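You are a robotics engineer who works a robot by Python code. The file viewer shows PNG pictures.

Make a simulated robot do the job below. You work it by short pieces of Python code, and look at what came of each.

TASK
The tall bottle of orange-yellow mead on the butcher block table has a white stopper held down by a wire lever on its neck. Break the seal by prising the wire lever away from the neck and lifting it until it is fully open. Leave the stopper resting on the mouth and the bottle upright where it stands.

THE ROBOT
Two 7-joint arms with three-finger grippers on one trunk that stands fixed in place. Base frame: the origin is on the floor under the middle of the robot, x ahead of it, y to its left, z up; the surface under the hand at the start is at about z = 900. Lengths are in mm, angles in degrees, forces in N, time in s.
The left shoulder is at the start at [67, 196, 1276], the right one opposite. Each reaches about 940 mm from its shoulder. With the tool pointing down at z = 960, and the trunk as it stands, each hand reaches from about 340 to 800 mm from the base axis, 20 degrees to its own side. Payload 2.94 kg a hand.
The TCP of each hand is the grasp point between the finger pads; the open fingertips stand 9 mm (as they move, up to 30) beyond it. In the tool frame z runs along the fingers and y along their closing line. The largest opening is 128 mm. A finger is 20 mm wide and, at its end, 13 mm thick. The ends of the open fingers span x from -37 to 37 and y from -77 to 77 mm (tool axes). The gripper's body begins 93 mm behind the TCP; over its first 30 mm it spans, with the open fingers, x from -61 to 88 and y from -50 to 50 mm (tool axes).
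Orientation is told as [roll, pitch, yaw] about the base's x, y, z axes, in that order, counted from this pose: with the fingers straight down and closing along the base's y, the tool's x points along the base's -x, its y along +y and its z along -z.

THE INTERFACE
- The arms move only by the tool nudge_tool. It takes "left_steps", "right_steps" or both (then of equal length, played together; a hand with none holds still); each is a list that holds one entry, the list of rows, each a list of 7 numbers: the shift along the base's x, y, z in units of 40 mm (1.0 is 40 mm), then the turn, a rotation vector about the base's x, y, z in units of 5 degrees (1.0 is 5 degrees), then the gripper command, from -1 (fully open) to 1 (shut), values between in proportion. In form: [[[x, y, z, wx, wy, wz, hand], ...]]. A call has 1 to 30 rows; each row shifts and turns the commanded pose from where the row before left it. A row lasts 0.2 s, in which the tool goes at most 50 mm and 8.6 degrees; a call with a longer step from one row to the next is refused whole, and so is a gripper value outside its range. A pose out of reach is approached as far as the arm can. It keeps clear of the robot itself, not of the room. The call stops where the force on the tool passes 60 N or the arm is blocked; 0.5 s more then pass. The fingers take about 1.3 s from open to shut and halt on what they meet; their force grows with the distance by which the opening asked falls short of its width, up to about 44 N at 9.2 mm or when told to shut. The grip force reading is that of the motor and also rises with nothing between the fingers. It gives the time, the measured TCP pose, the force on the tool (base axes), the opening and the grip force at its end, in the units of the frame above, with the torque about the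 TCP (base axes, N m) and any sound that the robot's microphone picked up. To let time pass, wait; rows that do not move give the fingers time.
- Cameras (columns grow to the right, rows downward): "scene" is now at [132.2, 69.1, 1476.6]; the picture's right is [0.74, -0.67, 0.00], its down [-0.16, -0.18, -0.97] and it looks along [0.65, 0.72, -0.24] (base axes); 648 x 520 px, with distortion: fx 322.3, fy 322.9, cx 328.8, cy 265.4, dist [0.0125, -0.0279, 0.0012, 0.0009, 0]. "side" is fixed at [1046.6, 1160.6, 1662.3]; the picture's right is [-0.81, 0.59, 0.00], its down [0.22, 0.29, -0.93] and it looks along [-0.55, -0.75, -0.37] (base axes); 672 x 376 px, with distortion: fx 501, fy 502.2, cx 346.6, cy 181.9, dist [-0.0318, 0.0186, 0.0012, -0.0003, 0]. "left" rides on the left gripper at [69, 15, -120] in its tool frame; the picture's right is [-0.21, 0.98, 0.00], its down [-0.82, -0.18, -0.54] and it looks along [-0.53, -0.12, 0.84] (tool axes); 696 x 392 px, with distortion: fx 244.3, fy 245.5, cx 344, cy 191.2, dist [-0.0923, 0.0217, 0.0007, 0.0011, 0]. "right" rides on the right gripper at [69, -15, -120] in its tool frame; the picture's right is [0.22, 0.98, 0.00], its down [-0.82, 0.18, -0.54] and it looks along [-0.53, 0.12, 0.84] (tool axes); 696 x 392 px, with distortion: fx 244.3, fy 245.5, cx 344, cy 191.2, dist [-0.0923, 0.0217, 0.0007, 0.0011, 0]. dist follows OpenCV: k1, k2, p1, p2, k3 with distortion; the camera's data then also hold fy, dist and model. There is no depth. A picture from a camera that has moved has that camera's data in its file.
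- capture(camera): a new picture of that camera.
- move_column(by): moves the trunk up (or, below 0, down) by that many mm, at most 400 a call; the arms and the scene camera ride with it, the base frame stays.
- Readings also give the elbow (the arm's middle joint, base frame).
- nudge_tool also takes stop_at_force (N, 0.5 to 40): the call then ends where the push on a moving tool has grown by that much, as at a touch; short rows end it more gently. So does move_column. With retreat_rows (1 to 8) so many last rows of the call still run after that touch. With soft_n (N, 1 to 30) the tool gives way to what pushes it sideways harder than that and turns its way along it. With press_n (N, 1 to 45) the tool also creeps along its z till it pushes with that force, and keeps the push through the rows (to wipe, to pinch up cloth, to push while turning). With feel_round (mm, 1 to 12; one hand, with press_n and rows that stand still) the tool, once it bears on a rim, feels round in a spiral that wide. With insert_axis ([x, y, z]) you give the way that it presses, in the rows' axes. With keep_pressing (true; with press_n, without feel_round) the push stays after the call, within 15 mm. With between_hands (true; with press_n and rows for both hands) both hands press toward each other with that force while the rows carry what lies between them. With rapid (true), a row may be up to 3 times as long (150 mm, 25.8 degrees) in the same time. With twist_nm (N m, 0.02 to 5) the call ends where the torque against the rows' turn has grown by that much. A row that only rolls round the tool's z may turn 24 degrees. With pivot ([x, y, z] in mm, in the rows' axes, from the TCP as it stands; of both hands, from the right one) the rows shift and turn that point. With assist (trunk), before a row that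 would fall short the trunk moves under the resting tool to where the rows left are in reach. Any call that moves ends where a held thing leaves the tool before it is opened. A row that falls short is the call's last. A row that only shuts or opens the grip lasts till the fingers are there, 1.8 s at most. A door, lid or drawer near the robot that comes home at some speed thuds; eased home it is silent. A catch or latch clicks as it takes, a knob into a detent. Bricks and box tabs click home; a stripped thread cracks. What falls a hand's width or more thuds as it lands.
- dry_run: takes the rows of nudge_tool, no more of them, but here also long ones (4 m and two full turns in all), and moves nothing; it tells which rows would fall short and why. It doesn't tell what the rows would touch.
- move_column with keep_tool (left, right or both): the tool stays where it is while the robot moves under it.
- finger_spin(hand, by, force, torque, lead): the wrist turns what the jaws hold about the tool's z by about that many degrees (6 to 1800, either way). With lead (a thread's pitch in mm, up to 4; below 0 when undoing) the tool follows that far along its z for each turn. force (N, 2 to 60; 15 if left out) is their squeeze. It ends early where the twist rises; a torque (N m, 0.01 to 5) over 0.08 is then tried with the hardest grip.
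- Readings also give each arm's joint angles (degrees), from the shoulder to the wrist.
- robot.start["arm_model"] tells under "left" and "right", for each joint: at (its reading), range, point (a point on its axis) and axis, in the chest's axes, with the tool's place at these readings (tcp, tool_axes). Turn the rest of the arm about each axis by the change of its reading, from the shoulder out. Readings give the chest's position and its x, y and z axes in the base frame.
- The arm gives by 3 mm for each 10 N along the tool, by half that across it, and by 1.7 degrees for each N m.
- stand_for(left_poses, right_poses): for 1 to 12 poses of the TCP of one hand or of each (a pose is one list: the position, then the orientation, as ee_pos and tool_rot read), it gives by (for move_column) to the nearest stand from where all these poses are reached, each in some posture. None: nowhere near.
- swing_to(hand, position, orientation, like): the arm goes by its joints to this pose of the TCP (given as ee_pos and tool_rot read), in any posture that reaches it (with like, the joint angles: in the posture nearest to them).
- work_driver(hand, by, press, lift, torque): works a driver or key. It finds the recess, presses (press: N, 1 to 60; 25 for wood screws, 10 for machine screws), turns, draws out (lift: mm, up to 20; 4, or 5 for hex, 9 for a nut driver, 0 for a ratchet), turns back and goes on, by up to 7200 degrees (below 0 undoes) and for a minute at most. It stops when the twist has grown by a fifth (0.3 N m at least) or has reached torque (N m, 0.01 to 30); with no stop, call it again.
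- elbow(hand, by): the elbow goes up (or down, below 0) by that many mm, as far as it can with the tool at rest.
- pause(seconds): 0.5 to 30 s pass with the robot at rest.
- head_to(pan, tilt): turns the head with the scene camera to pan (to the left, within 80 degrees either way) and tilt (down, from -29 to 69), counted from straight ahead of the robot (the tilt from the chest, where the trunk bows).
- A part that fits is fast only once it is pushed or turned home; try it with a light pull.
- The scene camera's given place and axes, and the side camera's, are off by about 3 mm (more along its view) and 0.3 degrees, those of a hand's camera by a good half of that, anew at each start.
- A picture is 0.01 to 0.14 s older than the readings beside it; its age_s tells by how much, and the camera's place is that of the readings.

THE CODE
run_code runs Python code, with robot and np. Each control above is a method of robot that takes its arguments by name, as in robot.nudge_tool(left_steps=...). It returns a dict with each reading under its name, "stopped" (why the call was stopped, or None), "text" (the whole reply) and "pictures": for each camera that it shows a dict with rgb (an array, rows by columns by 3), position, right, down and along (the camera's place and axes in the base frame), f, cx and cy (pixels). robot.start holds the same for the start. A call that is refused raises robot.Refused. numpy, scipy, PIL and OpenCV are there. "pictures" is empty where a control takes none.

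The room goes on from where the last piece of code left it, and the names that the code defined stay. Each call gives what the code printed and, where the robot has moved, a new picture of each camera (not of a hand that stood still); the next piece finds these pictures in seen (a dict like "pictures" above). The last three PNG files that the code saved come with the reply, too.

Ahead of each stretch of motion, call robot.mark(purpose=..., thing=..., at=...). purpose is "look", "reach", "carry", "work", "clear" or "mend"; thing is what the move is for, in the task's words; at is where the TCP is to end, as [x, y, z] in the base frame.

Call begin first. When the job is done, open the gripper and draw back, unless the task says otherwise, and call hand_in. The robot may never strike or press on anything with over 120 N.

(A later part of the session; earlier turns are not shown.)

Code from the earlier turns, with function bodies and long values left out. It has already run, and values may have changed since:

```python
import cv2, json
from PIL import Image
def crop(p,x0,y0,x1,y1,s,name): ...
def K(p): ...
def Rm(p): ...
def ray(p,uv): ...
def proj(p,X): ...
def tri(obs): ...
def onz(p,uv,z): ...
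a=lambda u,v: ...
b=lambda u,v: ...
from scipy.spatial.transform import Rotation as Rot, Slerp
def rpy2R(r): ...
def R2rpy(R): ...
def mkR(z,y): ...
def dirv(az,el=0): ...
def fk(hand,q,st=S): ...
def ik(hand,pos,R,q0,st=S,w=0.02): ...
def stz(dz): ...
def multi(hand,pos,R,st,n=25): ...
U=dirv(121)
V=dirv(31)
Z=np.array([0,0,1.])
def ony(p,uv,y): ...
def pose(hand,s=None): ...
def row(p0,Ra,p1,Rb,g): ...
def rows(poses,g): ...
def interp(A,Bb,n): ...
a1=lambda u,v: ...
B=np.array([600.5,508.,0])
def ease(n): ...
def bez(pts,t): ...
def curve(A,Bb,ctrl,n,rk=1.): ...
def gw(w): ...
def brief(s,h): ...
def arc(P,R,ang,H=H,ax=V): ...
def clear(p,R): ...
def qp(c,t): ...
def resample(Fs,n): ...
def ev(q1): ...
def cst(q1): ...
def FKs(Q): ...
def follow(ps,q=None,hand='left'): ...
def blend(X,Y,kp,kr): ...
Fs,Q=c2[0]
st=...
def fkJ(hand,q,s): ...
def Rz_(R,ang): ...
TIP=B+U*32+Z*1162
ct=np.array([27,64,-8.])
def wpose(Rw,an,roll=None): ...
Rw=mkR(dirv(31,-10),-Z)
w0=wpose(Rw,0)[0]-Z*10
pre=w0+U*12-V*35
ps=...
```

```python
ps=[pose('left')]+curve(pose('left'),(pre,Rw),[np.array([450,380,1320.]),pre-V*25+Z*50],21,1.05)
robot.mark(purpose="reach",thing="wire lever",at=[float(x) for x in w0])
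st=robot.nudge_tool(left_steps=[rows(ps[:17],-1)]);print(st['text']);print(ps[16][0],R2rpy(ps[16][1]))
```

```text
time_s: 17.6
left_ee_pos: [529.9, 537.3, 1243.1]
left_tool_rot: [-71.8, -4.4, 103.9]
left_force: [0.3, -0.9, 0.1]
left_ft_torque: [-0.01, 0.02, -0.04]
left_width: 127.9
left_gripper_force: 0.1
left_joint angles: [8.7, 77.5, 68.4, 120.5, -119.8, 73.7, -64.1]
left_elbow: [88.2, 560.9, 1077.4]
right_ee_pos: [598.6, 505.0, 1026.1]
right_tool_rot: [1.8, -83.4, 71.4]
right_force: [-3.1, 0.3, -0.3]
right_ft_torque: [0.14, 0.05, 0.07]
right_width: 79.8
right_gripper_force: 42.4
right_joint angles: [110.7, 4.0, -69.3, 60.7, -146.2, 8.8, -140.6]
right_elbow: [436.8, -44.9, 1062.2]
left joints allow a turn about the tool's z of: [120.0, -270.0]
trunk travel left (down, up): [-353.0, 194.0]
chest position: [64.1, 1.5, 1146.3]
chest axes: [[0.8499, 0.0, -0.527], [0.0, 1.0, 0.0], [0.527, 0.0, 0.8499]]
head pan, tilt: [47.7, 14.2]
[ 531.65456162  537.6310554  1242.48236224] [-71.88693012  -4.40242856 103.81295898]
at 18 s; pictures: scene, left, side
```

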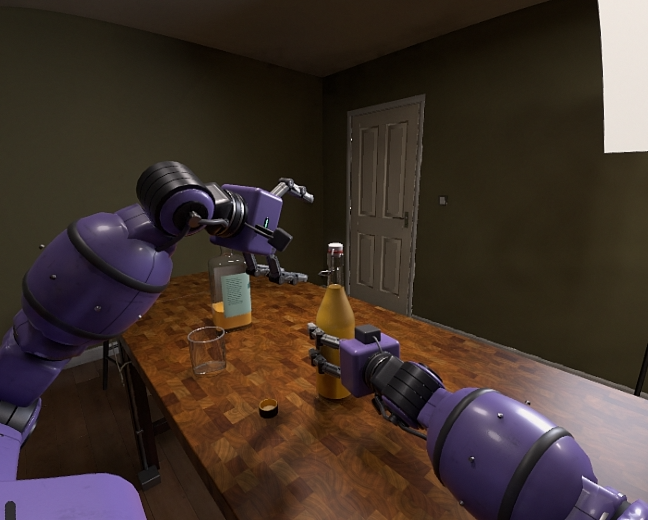

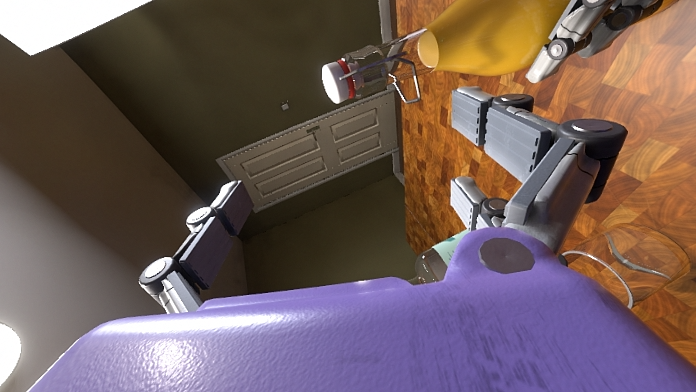

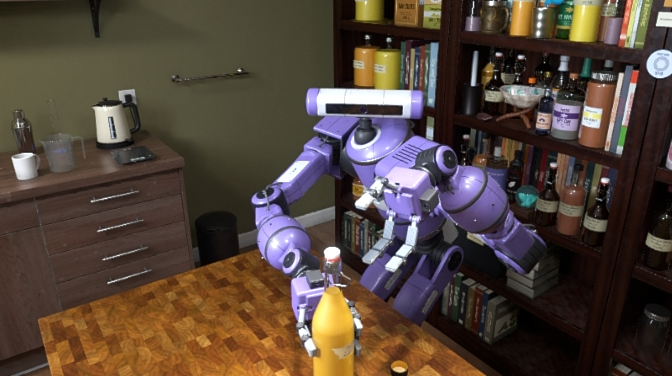

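```python
P4=dict(seen)
def rect(p,v=0,ur=(-30,70),zr=(1130,1240),s=9,gam=.7,name=None,grid=True):
    us=np.arange(ur[1],ur[0],-1/s);zs=np.arange(zr[1],zr[0],-1/s)
    UU,ZZ=np.meshgrid(us,zs);X=B+V*v+UU[...,None]*U+ZZ[...,None]*Z
    c=(X-p['position'])@Rm(p).T;x=c[...,0]/c[...,2];y=c[...,1]/c[...,2];r2=x*x+y*y;k1,k2,p1,p2,k3=p['dist'];f=1+k1*r2+k2*r2*r2
    mx=p['f']*(x*f+2*p1*x*y+p2*(r2+2*x*x))+p['cx'];my=p['fy']*(y*f+p1*(r2+2*y*y)+2*p2*x*y)+p['cy']
    im=cv2.remap((255*(p['rgb']/255.)**gam).astype(np.uint8),mx.astype('f4'),my.astype('f4'),cv2.INTER_CUBIC)
    if grid:
        for u in range(ur[0],ur[1]+1,10):
            x=int((ur[1]-u)*s);cv2.putText(im,str(u),(x-8,14),0,.45,(0,255,0),1)
            for z in range(zr[0],zr[1]+1,10): cv2.drawMarker(im,(x,int((zr[1]-z)*s)),(0,255,0),0,6)
        for z in range(zr[0],zr[1]+1,10): cv2.putText(im,str(z),(4,int((zr[1]-z)*s)+4),0,.45,(0,255,0),1)
    if name: Image.fromarray(im).save(name)
    return im
rect(P4['left'],0,name='a.png')
crop((255*(P4['left']['rgb']/255.)**.7).astype(np.uint8),315,20,445,115,9,'b.png')
crop(P4['side'],300,238,370,308,12,'c.png')
def uvz(X): X=np.array(X)-B;return np.round([X@U,X@V,X[2]],1)
print(uvz(P4['left']['position']))
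```

```text
[  28.3 -180.4 1259.7]
at 18 s; pictures: a.png, b.png, c.png
```

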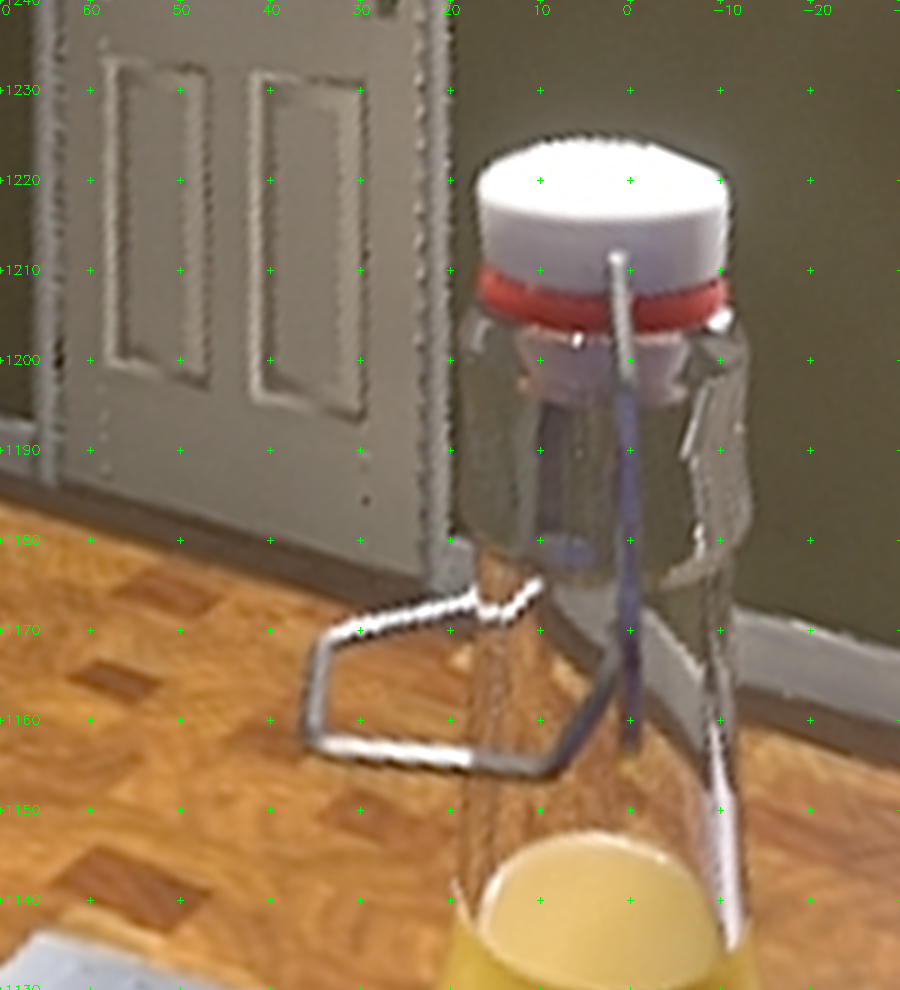

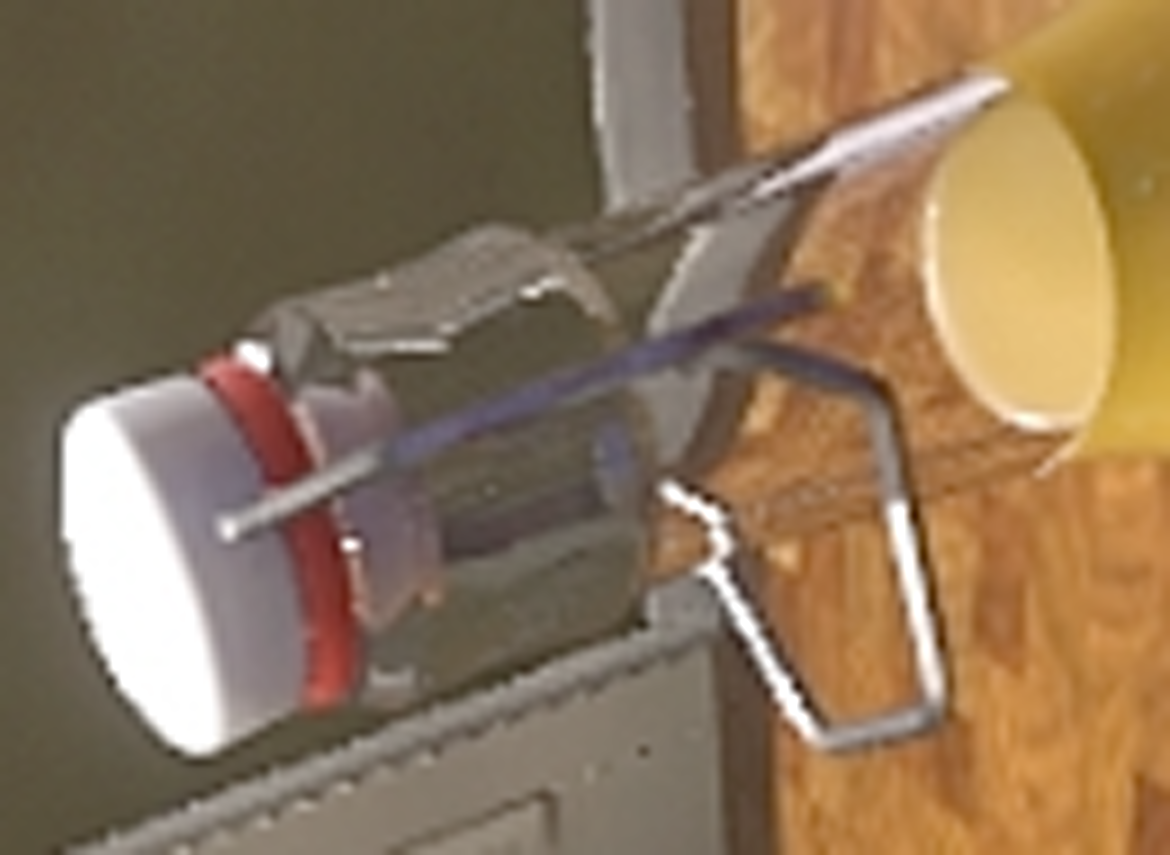

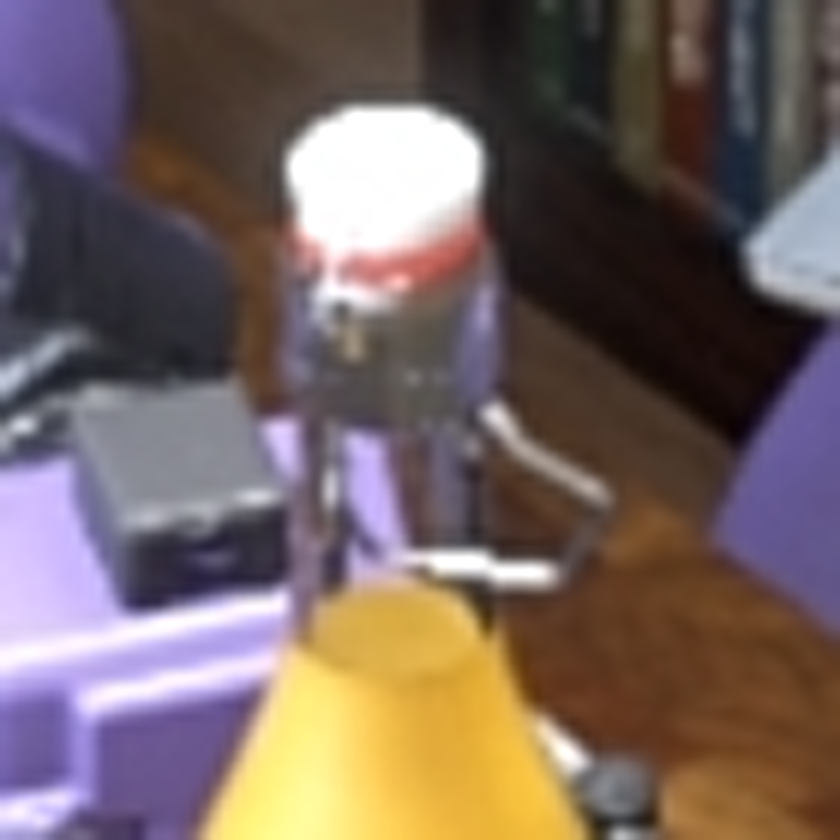

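```python
p=P4['left'];pl,Rl=pose('left')
crop(p,440,75,560,175,8,'a.png')
print('cam',Rl.T@(p['position']-pl))
for uv in [(452.5,91),(452.5,127),(479,103),(477.5,144),(488,110),(451.5,180),(451,203)]:
    o,d=ray(p,uv);o=Rl.T@(o-pl);d=Rl.T@d;print(uv,(o+d*(64-o[1])/d[1]).round(1))
H=B+U*3+Z*1177;TIP=B+U*34.6+Z*1162.6-V*11
ct=np.array([30.,64,-8.])
def wpose(an,roll=None):
    R=Rz_(Rw,an if roll is None else roll);return arc(TIP,Rw,an,H)[0]-R@ct,R
w0=wpose(0)[0]-Z*8
A=pose('left');ps=[A]+curve(A,(w0,Rw),[w0+U*10-V*45+Z*5,w0+U*5-V*28],11,1.4)
for P,R in ps: print(uvz(P+R@[37,64,9]),uvz(P+R@[37,77,9]),uvz(P+R@[40,95,-50]))
print(robot.dry_run(left_steps=[rows(ps+[wpose(an) for an in range(0,101,10)],-1)])['text'][:300])
print(follow(ps+[wpose(an) for an in range(0,101,10)]).round())
```

```text
cam [  69.95963196   16.31755359 -120.17032637]
(452.5, 91) [37.1 64.   5.3]
(452.5, 127) [18.4 64.   5.3]
(479, 103) [ 37.8  64.  -22.7]
(477.5, 144) [ 20.4  64.  -23.5]
(488, 110) [ 36.9  64.  -30. ]
(451.5, 180) [-15.1  64.    5.7]
(451, 203) [-32.5  64.    5.6]
[  34.2  -65.8 1176.8] [  36.3  -69.4 1164.5] [  51.5 -129.2 1165.6]
[  35.3  -62.9 1173.3] [  37.3  -66.4 1160.9] [  51.  -126.6 1161.3]
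[  36.4  -58.7 1169. ] [  38.   -62.1 1156.5] [  49.9 -122.7 1155.9]
[  36.9  -53.2 1164.6] [  38.3  -56.4 1152.1] [  47.8 -117.4 1150.2]
[  36.8  -46.4 1160.6] [  37.8  -49.4 1148. ] [  44.7 -110.7 1144.9]
[  35.9  -38.4 1157.3] [  36.6  -41.2 1144.7] [  40.7 -102.7 1140.2]
[  34.3  -29.4 1155. ] [  34.8  -32.  1142.2] [  35.9  -93.5 1136.5]
[  32.4  -19.8 1153.5] [  32.5  -22.2 1140.7] [  30.7  -83.5 1133.8]
[  30.8  -11.7 1152.6] [  30.8  -14.  1139.8] [  27.8  -75.2 1132.3]
[  29.6   -5.  1151.9] [  29.6   -7.2 1139.1] [  26.6  -68.5 1131.7]
[2.8500e+01 1.1000e+00 1.1517e+03] [  28.5   -1.2 1138.9] [  25.5  -62.4 1131.4]
[  27.6    5.7 1151.6] [  27.6    3.5 1138.8] [  24.6  -57.7 1131.4]
every row is in reach
[[   9.   78.   68.  120. -120.   74.  -64.]
 [   9.   77.   68.  121. -122.   74.  -62.]
 [   9.   77.   67.  122. -125.   73.  -60.]
 [   9.   76.   65.  123. -129.   73.  -57.]
 [   9.   76.   63.  124. -133.   73.  -54.]
 [  10.   76.   61.  125. -137.   73.  -50.]
 [  10.   76.   58.  125. -142.   73.  -46.]
 [  11.   77.   55.  125. -146.   74.  -42.]
 [  12.   78.   53.  124. -148.   74.  -40.]
 [  12.   78.   52.  123. -149.   73.  -39.]
 [  13.   79.   51.  122. -149.   72.  -39.]
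 [  13.   79.   50.  121. -149.   72.  -39.]
 [  13.   80.   51.  121. -148.   72.  -39.]
 [  11.   84.   52.  120. -147.   72.  -46.]
 [   9.   87.   52.  120. -146.   72.  -53.]
 [   8.   90.   53.  119. -146.   72.  -60.]
 [   6.   93.   53.  119. -146.   73.  -67.]
 [   4.   96.   53.  119. -146.   73.  -74.]
 [   3.   98.   52.  119. -146.   73.  -81.]
 [   1.  100.   52.  120. -146.   74.  -87.]
 [   0.  103.   52.  120. -147.   74.  -94.]
 [  -1.  105.   51.  121. -148.   74. -101.]
 [  -3.  106.   50.  121. -149.   75. -108.]]
at 18 s; pictures: scene, side, a.png
```

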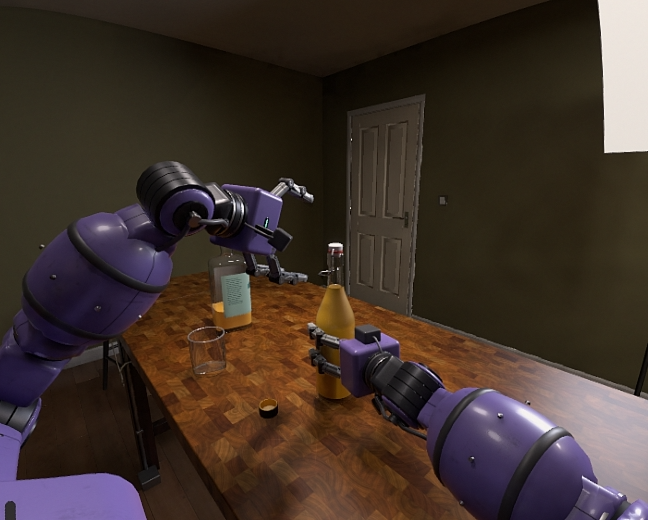

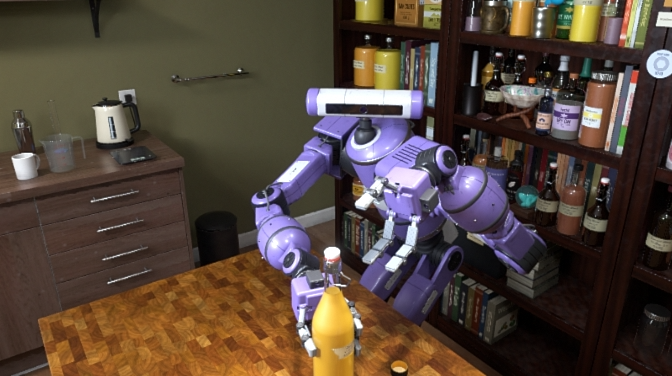

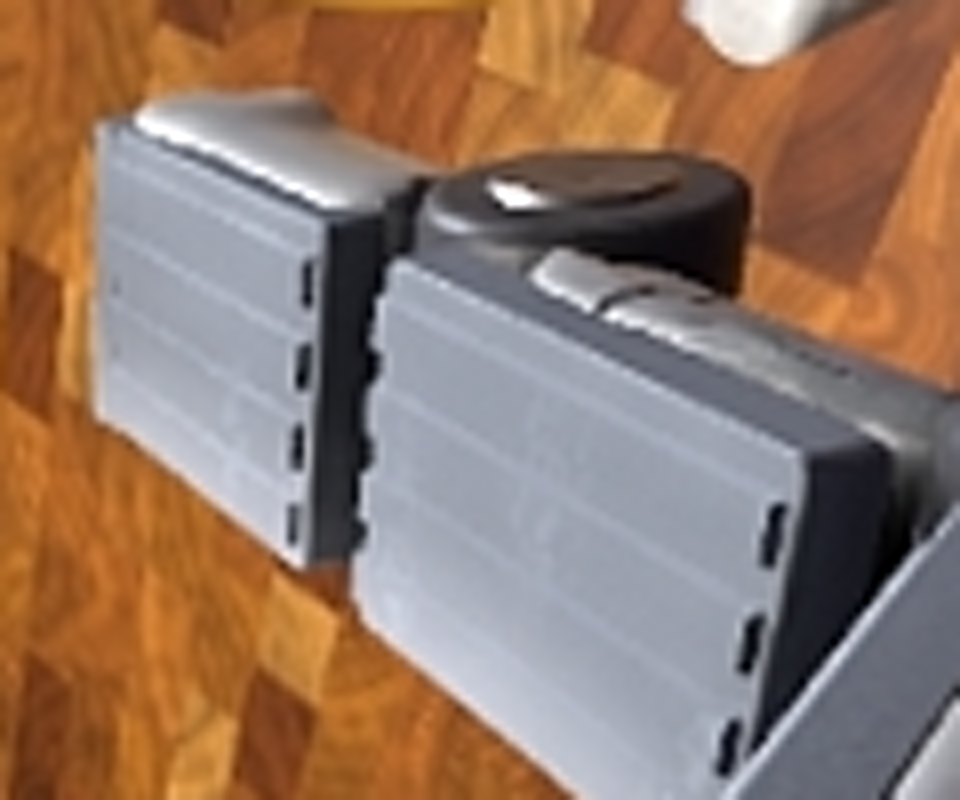

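```python
ct=np.array([30.,64,-12.])
w0=wpose(0)[0]-Z*7
A=pose('left');ps=[A]+curve(A,(w0,Rw),[w0+U*10-V*48+Z*3,w0+U*5-V*30-Z*1],10,1.4)
st=robot.nudge_tool(left_steps=[rows(ps,-1)]);brief(st,'left');brief(st,'right')
pl,Rl=pose('left');print(uvz(pl+Rl@ct),uvz(w0+Rw@ct))
p=st['pictures']['left'];print(uvz(p['position']));rect(p,0,name='a.png');crop(st['pictures']['side'],300,230,380,310,10,'b.png')
```

```text
None {'ee_pos': [577.6, 568.9, 1217.0], 'tool_rot': [-79.9, -0.3, 120.8], 'force': [-0.6, -0.1, 0.8], 'ft_torque': [0.03, -0.04, 0.0], 'width': 127.9, 'gripper_force': 0.0, 'joint angles': [13.0, 79.7, 50.1, 120.4, -148.8, 70.7, -39.3], 'elbow': [112.3, 559.2, 1076.9]}
None {'ee_pos': [598.6, 505.0, 1026.1], 'tool_rot': [1.7, -83.4, 71.6], 'force': [-2.9, 0.1, 0.8], 'ft_torque': [0.08, 0.09, 0.07], 'width': 79.8, 'gripper_force': 43.0, 'joint angles': [110.7, 4.0, -69.3, 60.7, -146.2, 8.8, -140.6], 'elbow': [436.8, -44.9, 1062.2]}
[  34.4  -11.4 1155.9] [  34.6  -11.  1155.6]
Traceback (most recent call last):
  File "code36", line 7, in <module>
    p=st['pictures']['left'];print(uvz(p['position']));rect(p,0,name='a.png');crop(st['pictures']['side'],300,230,380,310,10,'b.png')
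      ~~~~~~~~~~~~~~^^^^^^^^
KeyError: 'left'
at 20 s; pictures: scene, left, side
```

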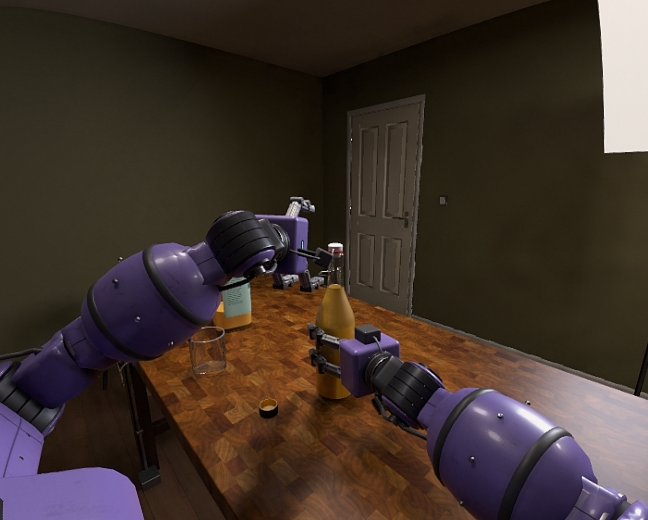

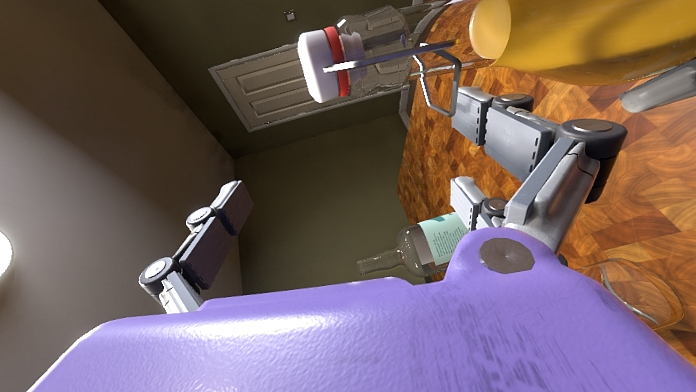

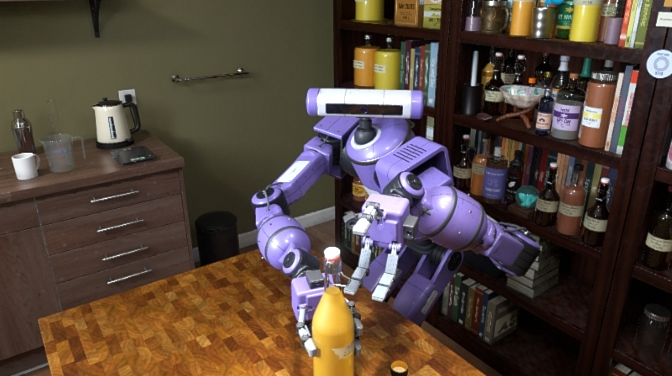

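```python
P5=dict(seen);p=P5['left'];print(uvz(p['position']));rect(p,0,name='a.png');crop(P5['side'],300,230,380,310,10,'b.png')
```

```text
[  -3.4 -110.2 1221.7]
at 20 s; pictures: a.png, b.png
```

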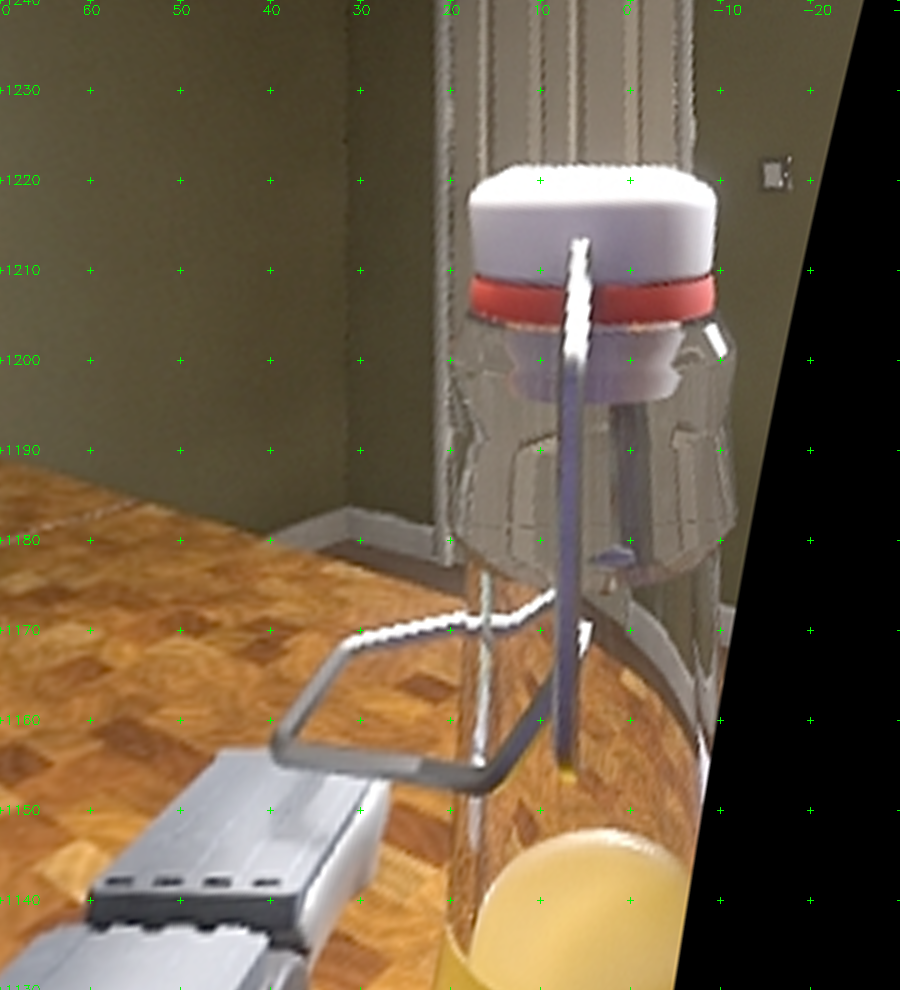

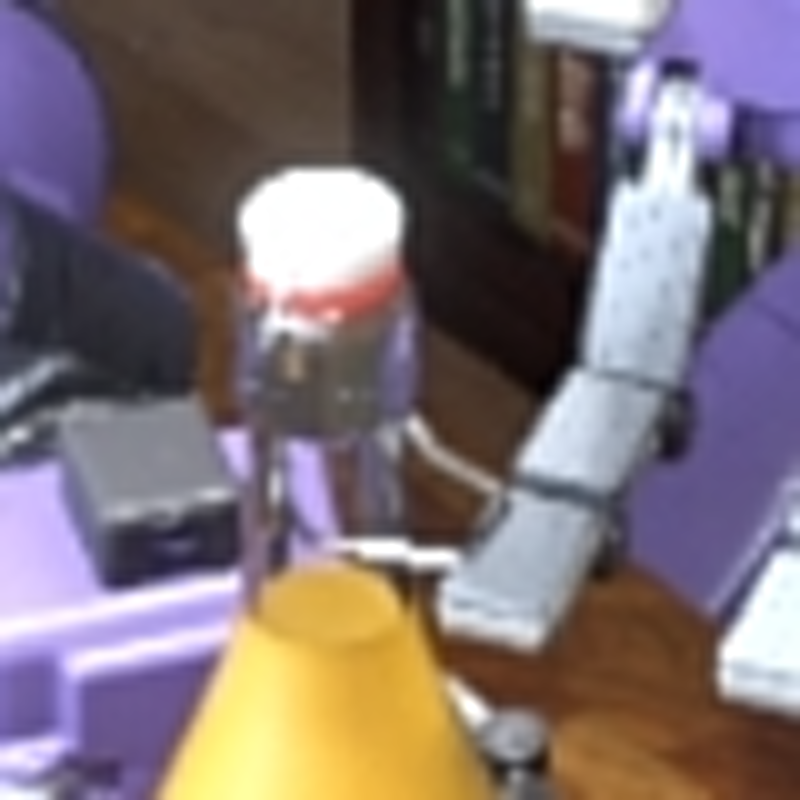

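```python
H=B+U*3.8+Z*1177.5
robot.mark(purpose="work",thing="wire lever",at=[float(x) for x in wpose(80)[0]])
ps=[(w0,Rw),(w0+Z*3.5,Rw)]+[wpose(an) for an in (0,4,8,12,16,20,25,30,35,40)]
st=robot.nudge_tool(left_steps=[rows(ps,-1)],stop_at_force=28);print(st['text'])
pl,Rl=pose('left');print(uvz(pl+Rl@ct),uvz(ps[-1][0]+ps[-1][1]@ct))
def look(zr=(1130,1240)):
    p=robot.capture(camera='left')['pictures']['left'];print('cam',uvz(p['position']));rect(p,0,zr=zr,name='a.png')
    s=robot.capture(camera='side')['pictures']['side'];crop(s,295,225,375,305,10,'b.png');return p,s
L1=look()
```

```text
time_s: 23.0
left_ee_pos: [601.7, 529.3, 1250.8]
left_tool_rot: [-77.0, -39.4, 112.8]
left_force: [-0.4, -0.3, 0.0]
left_ft_torque: [-0.02, 0.03, 0.0]
left_width: 127.9
left_gripper_force: 0.0
left_joint angles: [5.7, 92.9, 52.2, 118.5, -146.3, 71.6, -66.9]
left_elbow: [124.9, 560.6, 1159.4]
right_ee_pos: [598.6, 505.1, 1026.1]
right_tool_rot: [1.7, -83.4, 71.4]
right_force: [-3.5, -0.8, -0.2]
right_ft_torque: [0.12, 0.13, 0.07]
right_width: 79.8
right_gripper_force: 42.8
right_joint angles: [110.7, 4.0, -69.3, 60.6, -146.2, 8.8, -140.6]
right_elbow: [436.8, -44.9, 1062.2]
left joints allow a turn about the tool's z of: [110.0, -280.0]
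trunk travel left (down, up): [-353.0, 194.0]
chest position: [64.2, 1.3, 1146.3]
chest axes: [[0.8498, 0.0001, -0.5271], [0.0, 1.0, 0.0002], [0.5271, -0.0001, 0.8498]]
head pan, tilt: [47.7, 14.2]
[  35.9  -11.7 1185.7] [  37.   -11.  1185.9]
cam [ -23.5 -115.1 1216. ]
at 23 s; pictures: scene, left, side, a.png, b.png
```

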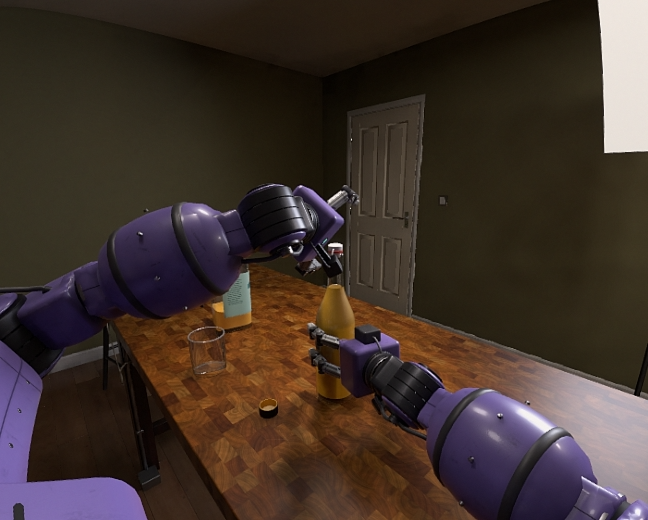

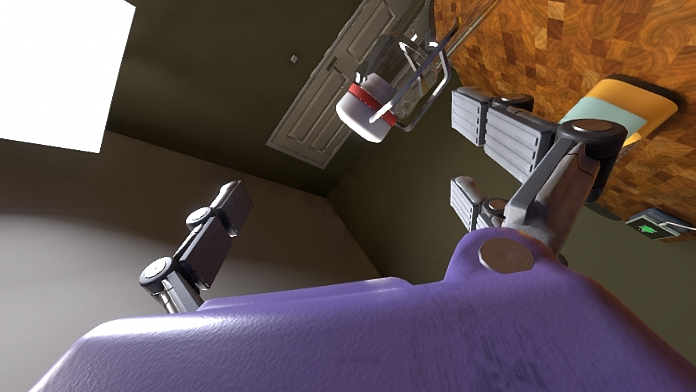

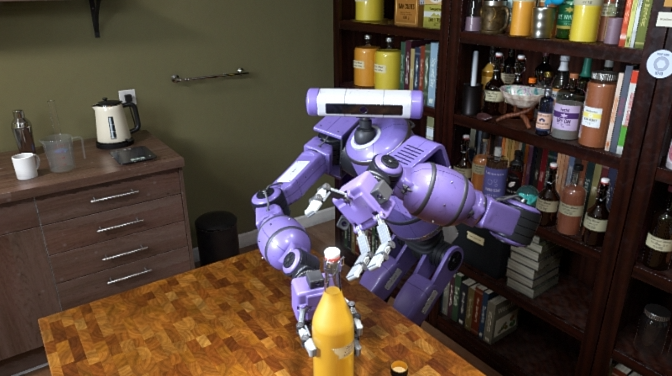

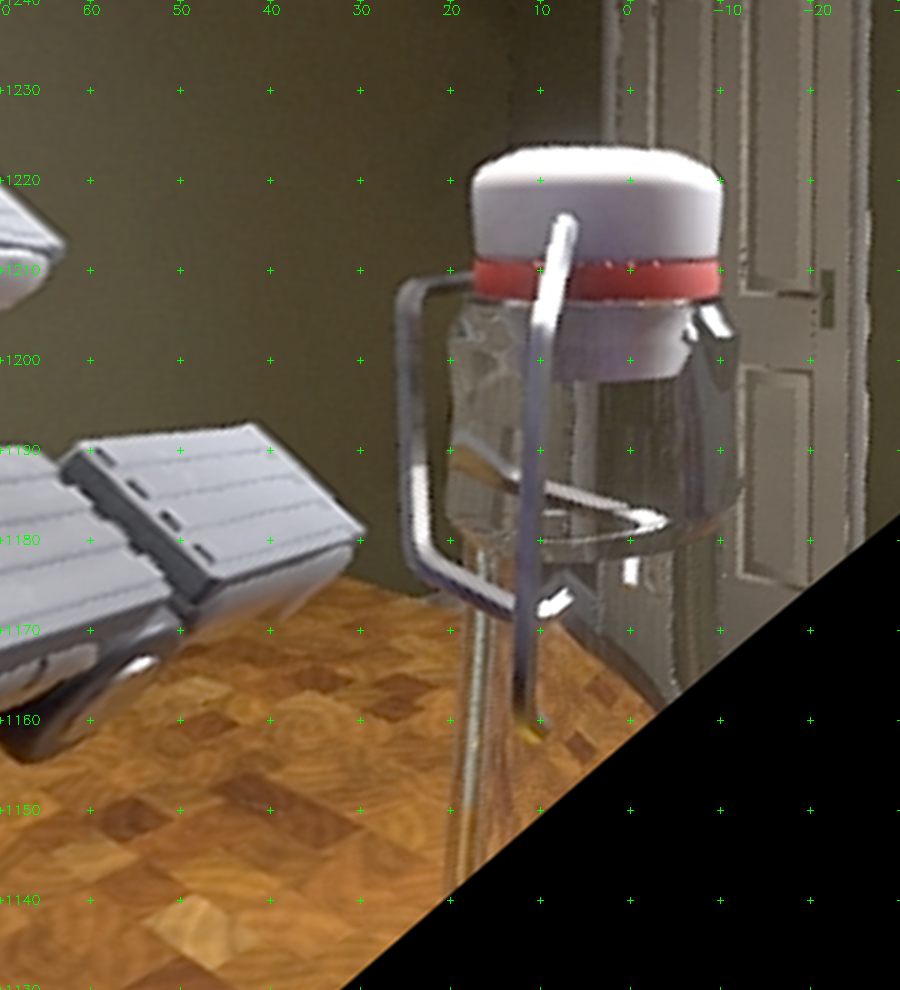

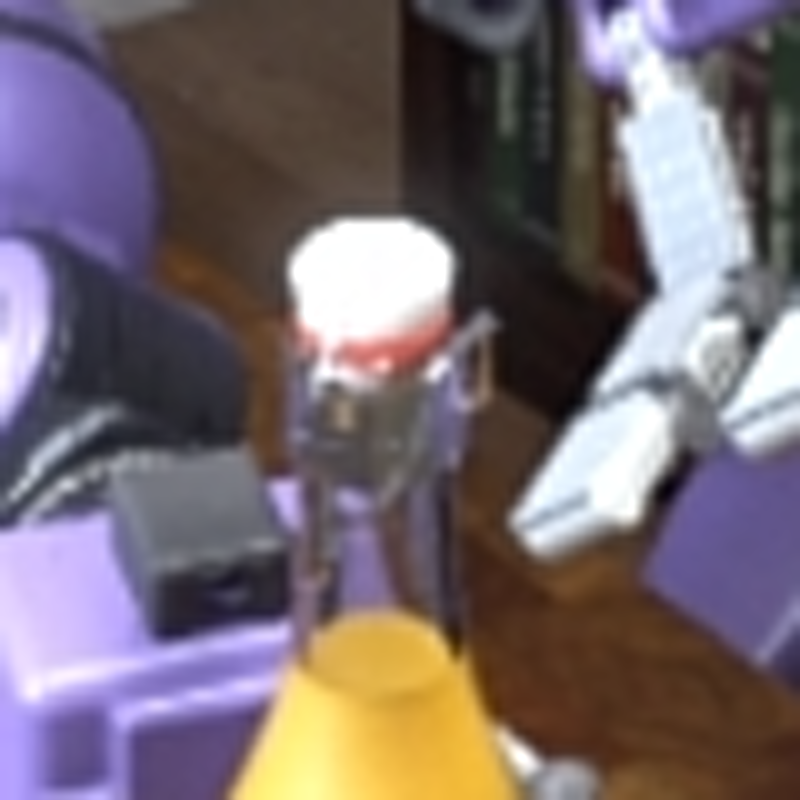

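```python
A=pose('left');Ar=pose('right')
endL=A[0]+U*115-V*45+Z*15;endR=Ar[0]-Ar[1][:,2]*135+Z*10
pl_=[A]+curve(A,(endL,A[1]),[A[0]+U*50-V*15],13)
pr_=[Ar]*6+curve(Ar,(endR,Ar[1]),[Ar[0]-Ar[1][:,2]*70],8)
lw=rows(pl_,-1);rw=rows(pr_,[gw(76),gw(84),gw(98),gw(114)]+[-1]*9)
tx=robot.dry_run(left_steps=[lw],right_steps=[rw])['text'];print(tx)
qe=follow(pr_,hand='right')[-1];print(qe.round(),fk('right',qe,st)[2][3].round())
if tx.startswith('every'):
    robot.mark(purpose="clear",thing="tall bottle of mead",at=[float(x) for x in endR])
    st=robot.nudge_tool(left_steps=[lw],right_steps=[rw]);print(st['text'])
    s=robot.capture(camera='side')['pictures']['side'];crop(s,300,238,370,308,12,'b.png')
    s2=robot.capture(camera='scene')['pictures']['scene'];crop((255*(s2['rgb']/255.)**.6).astype(np.uint8),305,235,365,295,14,'a.png')
    s3=robot.capture(camera='right')['pictures']['right'];crop((255*(s3['rgb']/255.)**.7).astype(np.uint8),285,195,375,285,9,'c.png')
```

```text
every row is in reach
[ 100.   24.  -62.   96. -152.   24. -139.] [ 456. -180. 1022.]
time_s: 26.0
left_ee_pos: [504.8, 604.8, 1265.6]
left_tool_rot: [-77.0, -39.4, 112.8]
left_force: [0.8, 0.0, 0.0]
left_ft_torque: [0.0, 0.0, 0.01]
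left_width: 127.9
left_gripper_force: 0.1
left_joint angles: [1.7, 76.3, 72.1, 120.9, -136.6, 72.1, -89.5]
left_elbow: [64.4, 558.7, 1079.1]
right_ee_pos: [561.5, 376.0, 1050.5]
right_tool_rot: [2.2, -83.3, 71.1]
right_force: [-0.1, -0.6, 0.8]
right_ft_torque: [-0.02, 0.03, -0.01]
right_width: 128.0
right_gripper_force: 0.0
right_joint angles: [100.0, 23.5, -62.0, 95.8, -151.3, 23.8, -138.8]
right_elbow: [454.2, -178.6, 1022.4]
left joints allow a turn about the tool's z of: [110.0, -310.0]
right joints allow a turn about the tool's z of: [170.0, -50.0]
trunk travel left (down, up): [-353.0, 194.0]
chest position: [64.7, -0.4, 1146.8]
chest axes: [[0.8493, 0.0, -0.5279], [0.0, 1.0, 0.0], [0.5279, 0.0, 0.8493]]
head pan, tilt: [47.7, 14.2]
at 26 s; pictures: scene, right, left, side, b.png, a.png, c.png
```

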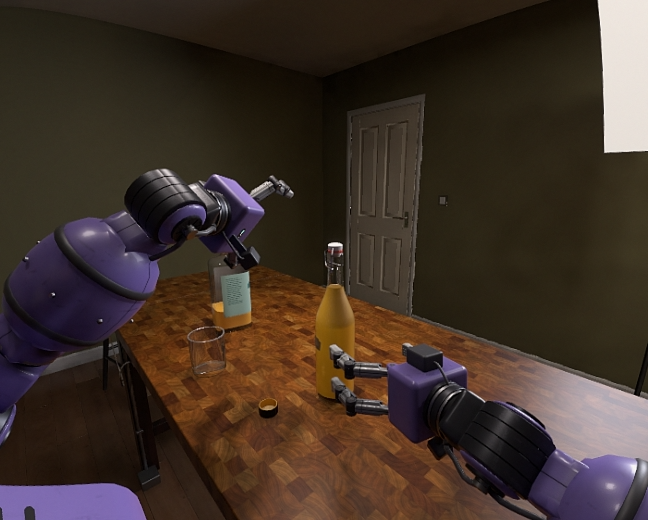

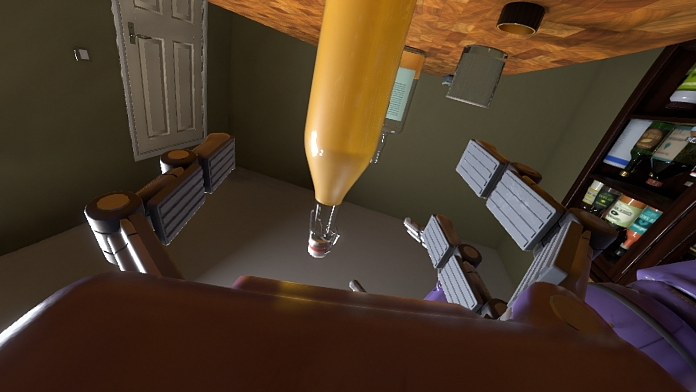

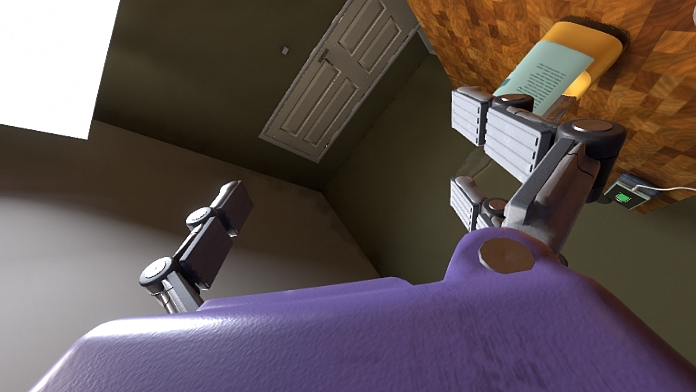

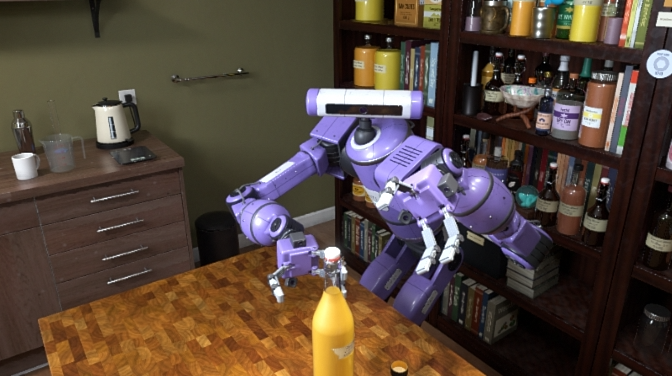

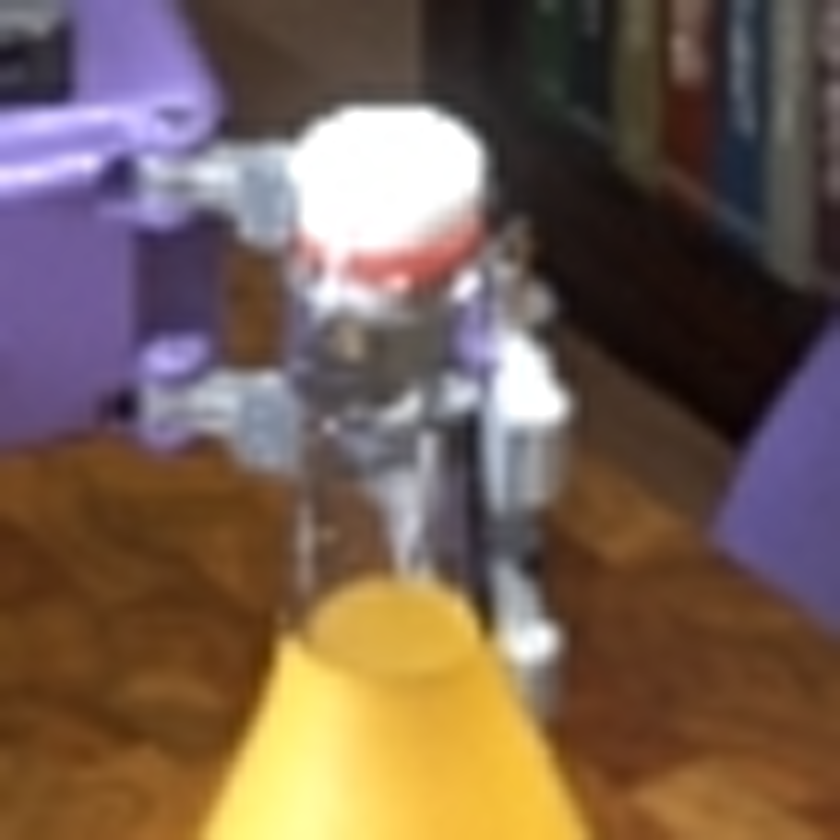

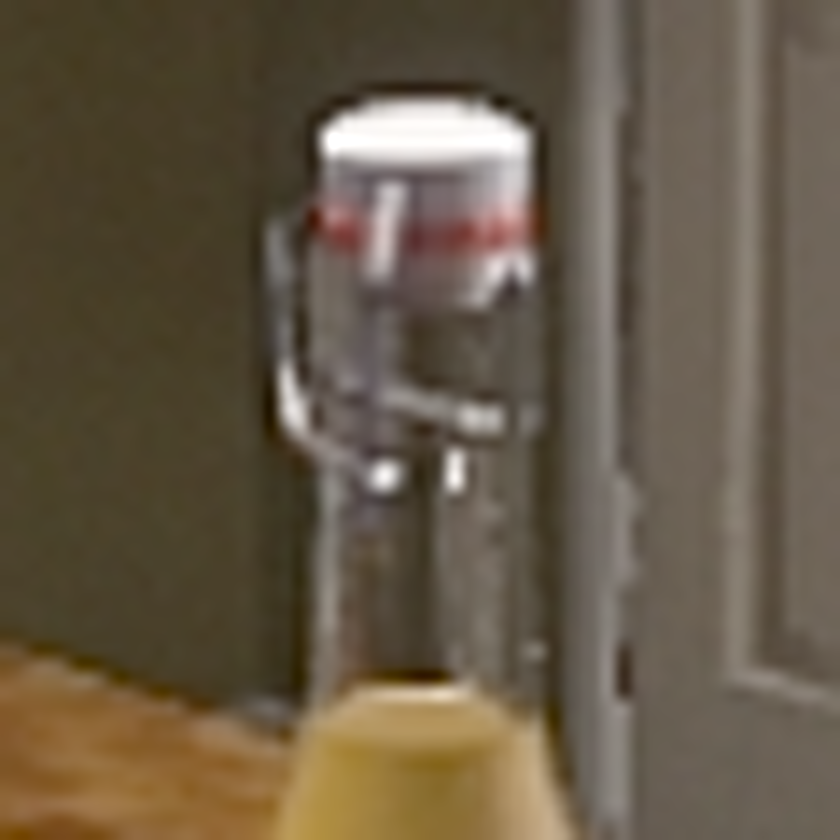

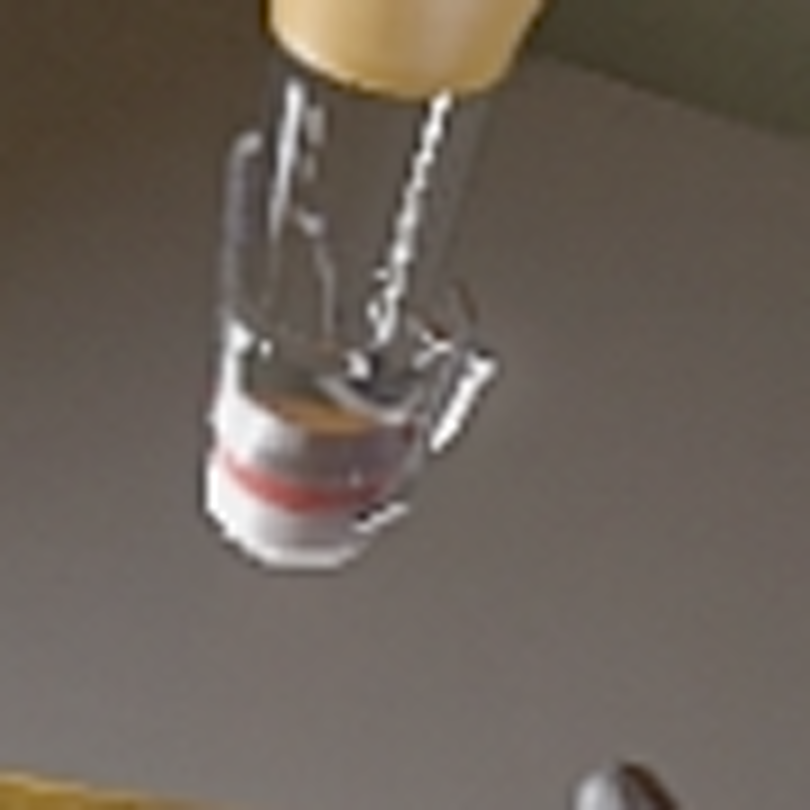

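Request:
hand_in()

```text
Handed in.
```

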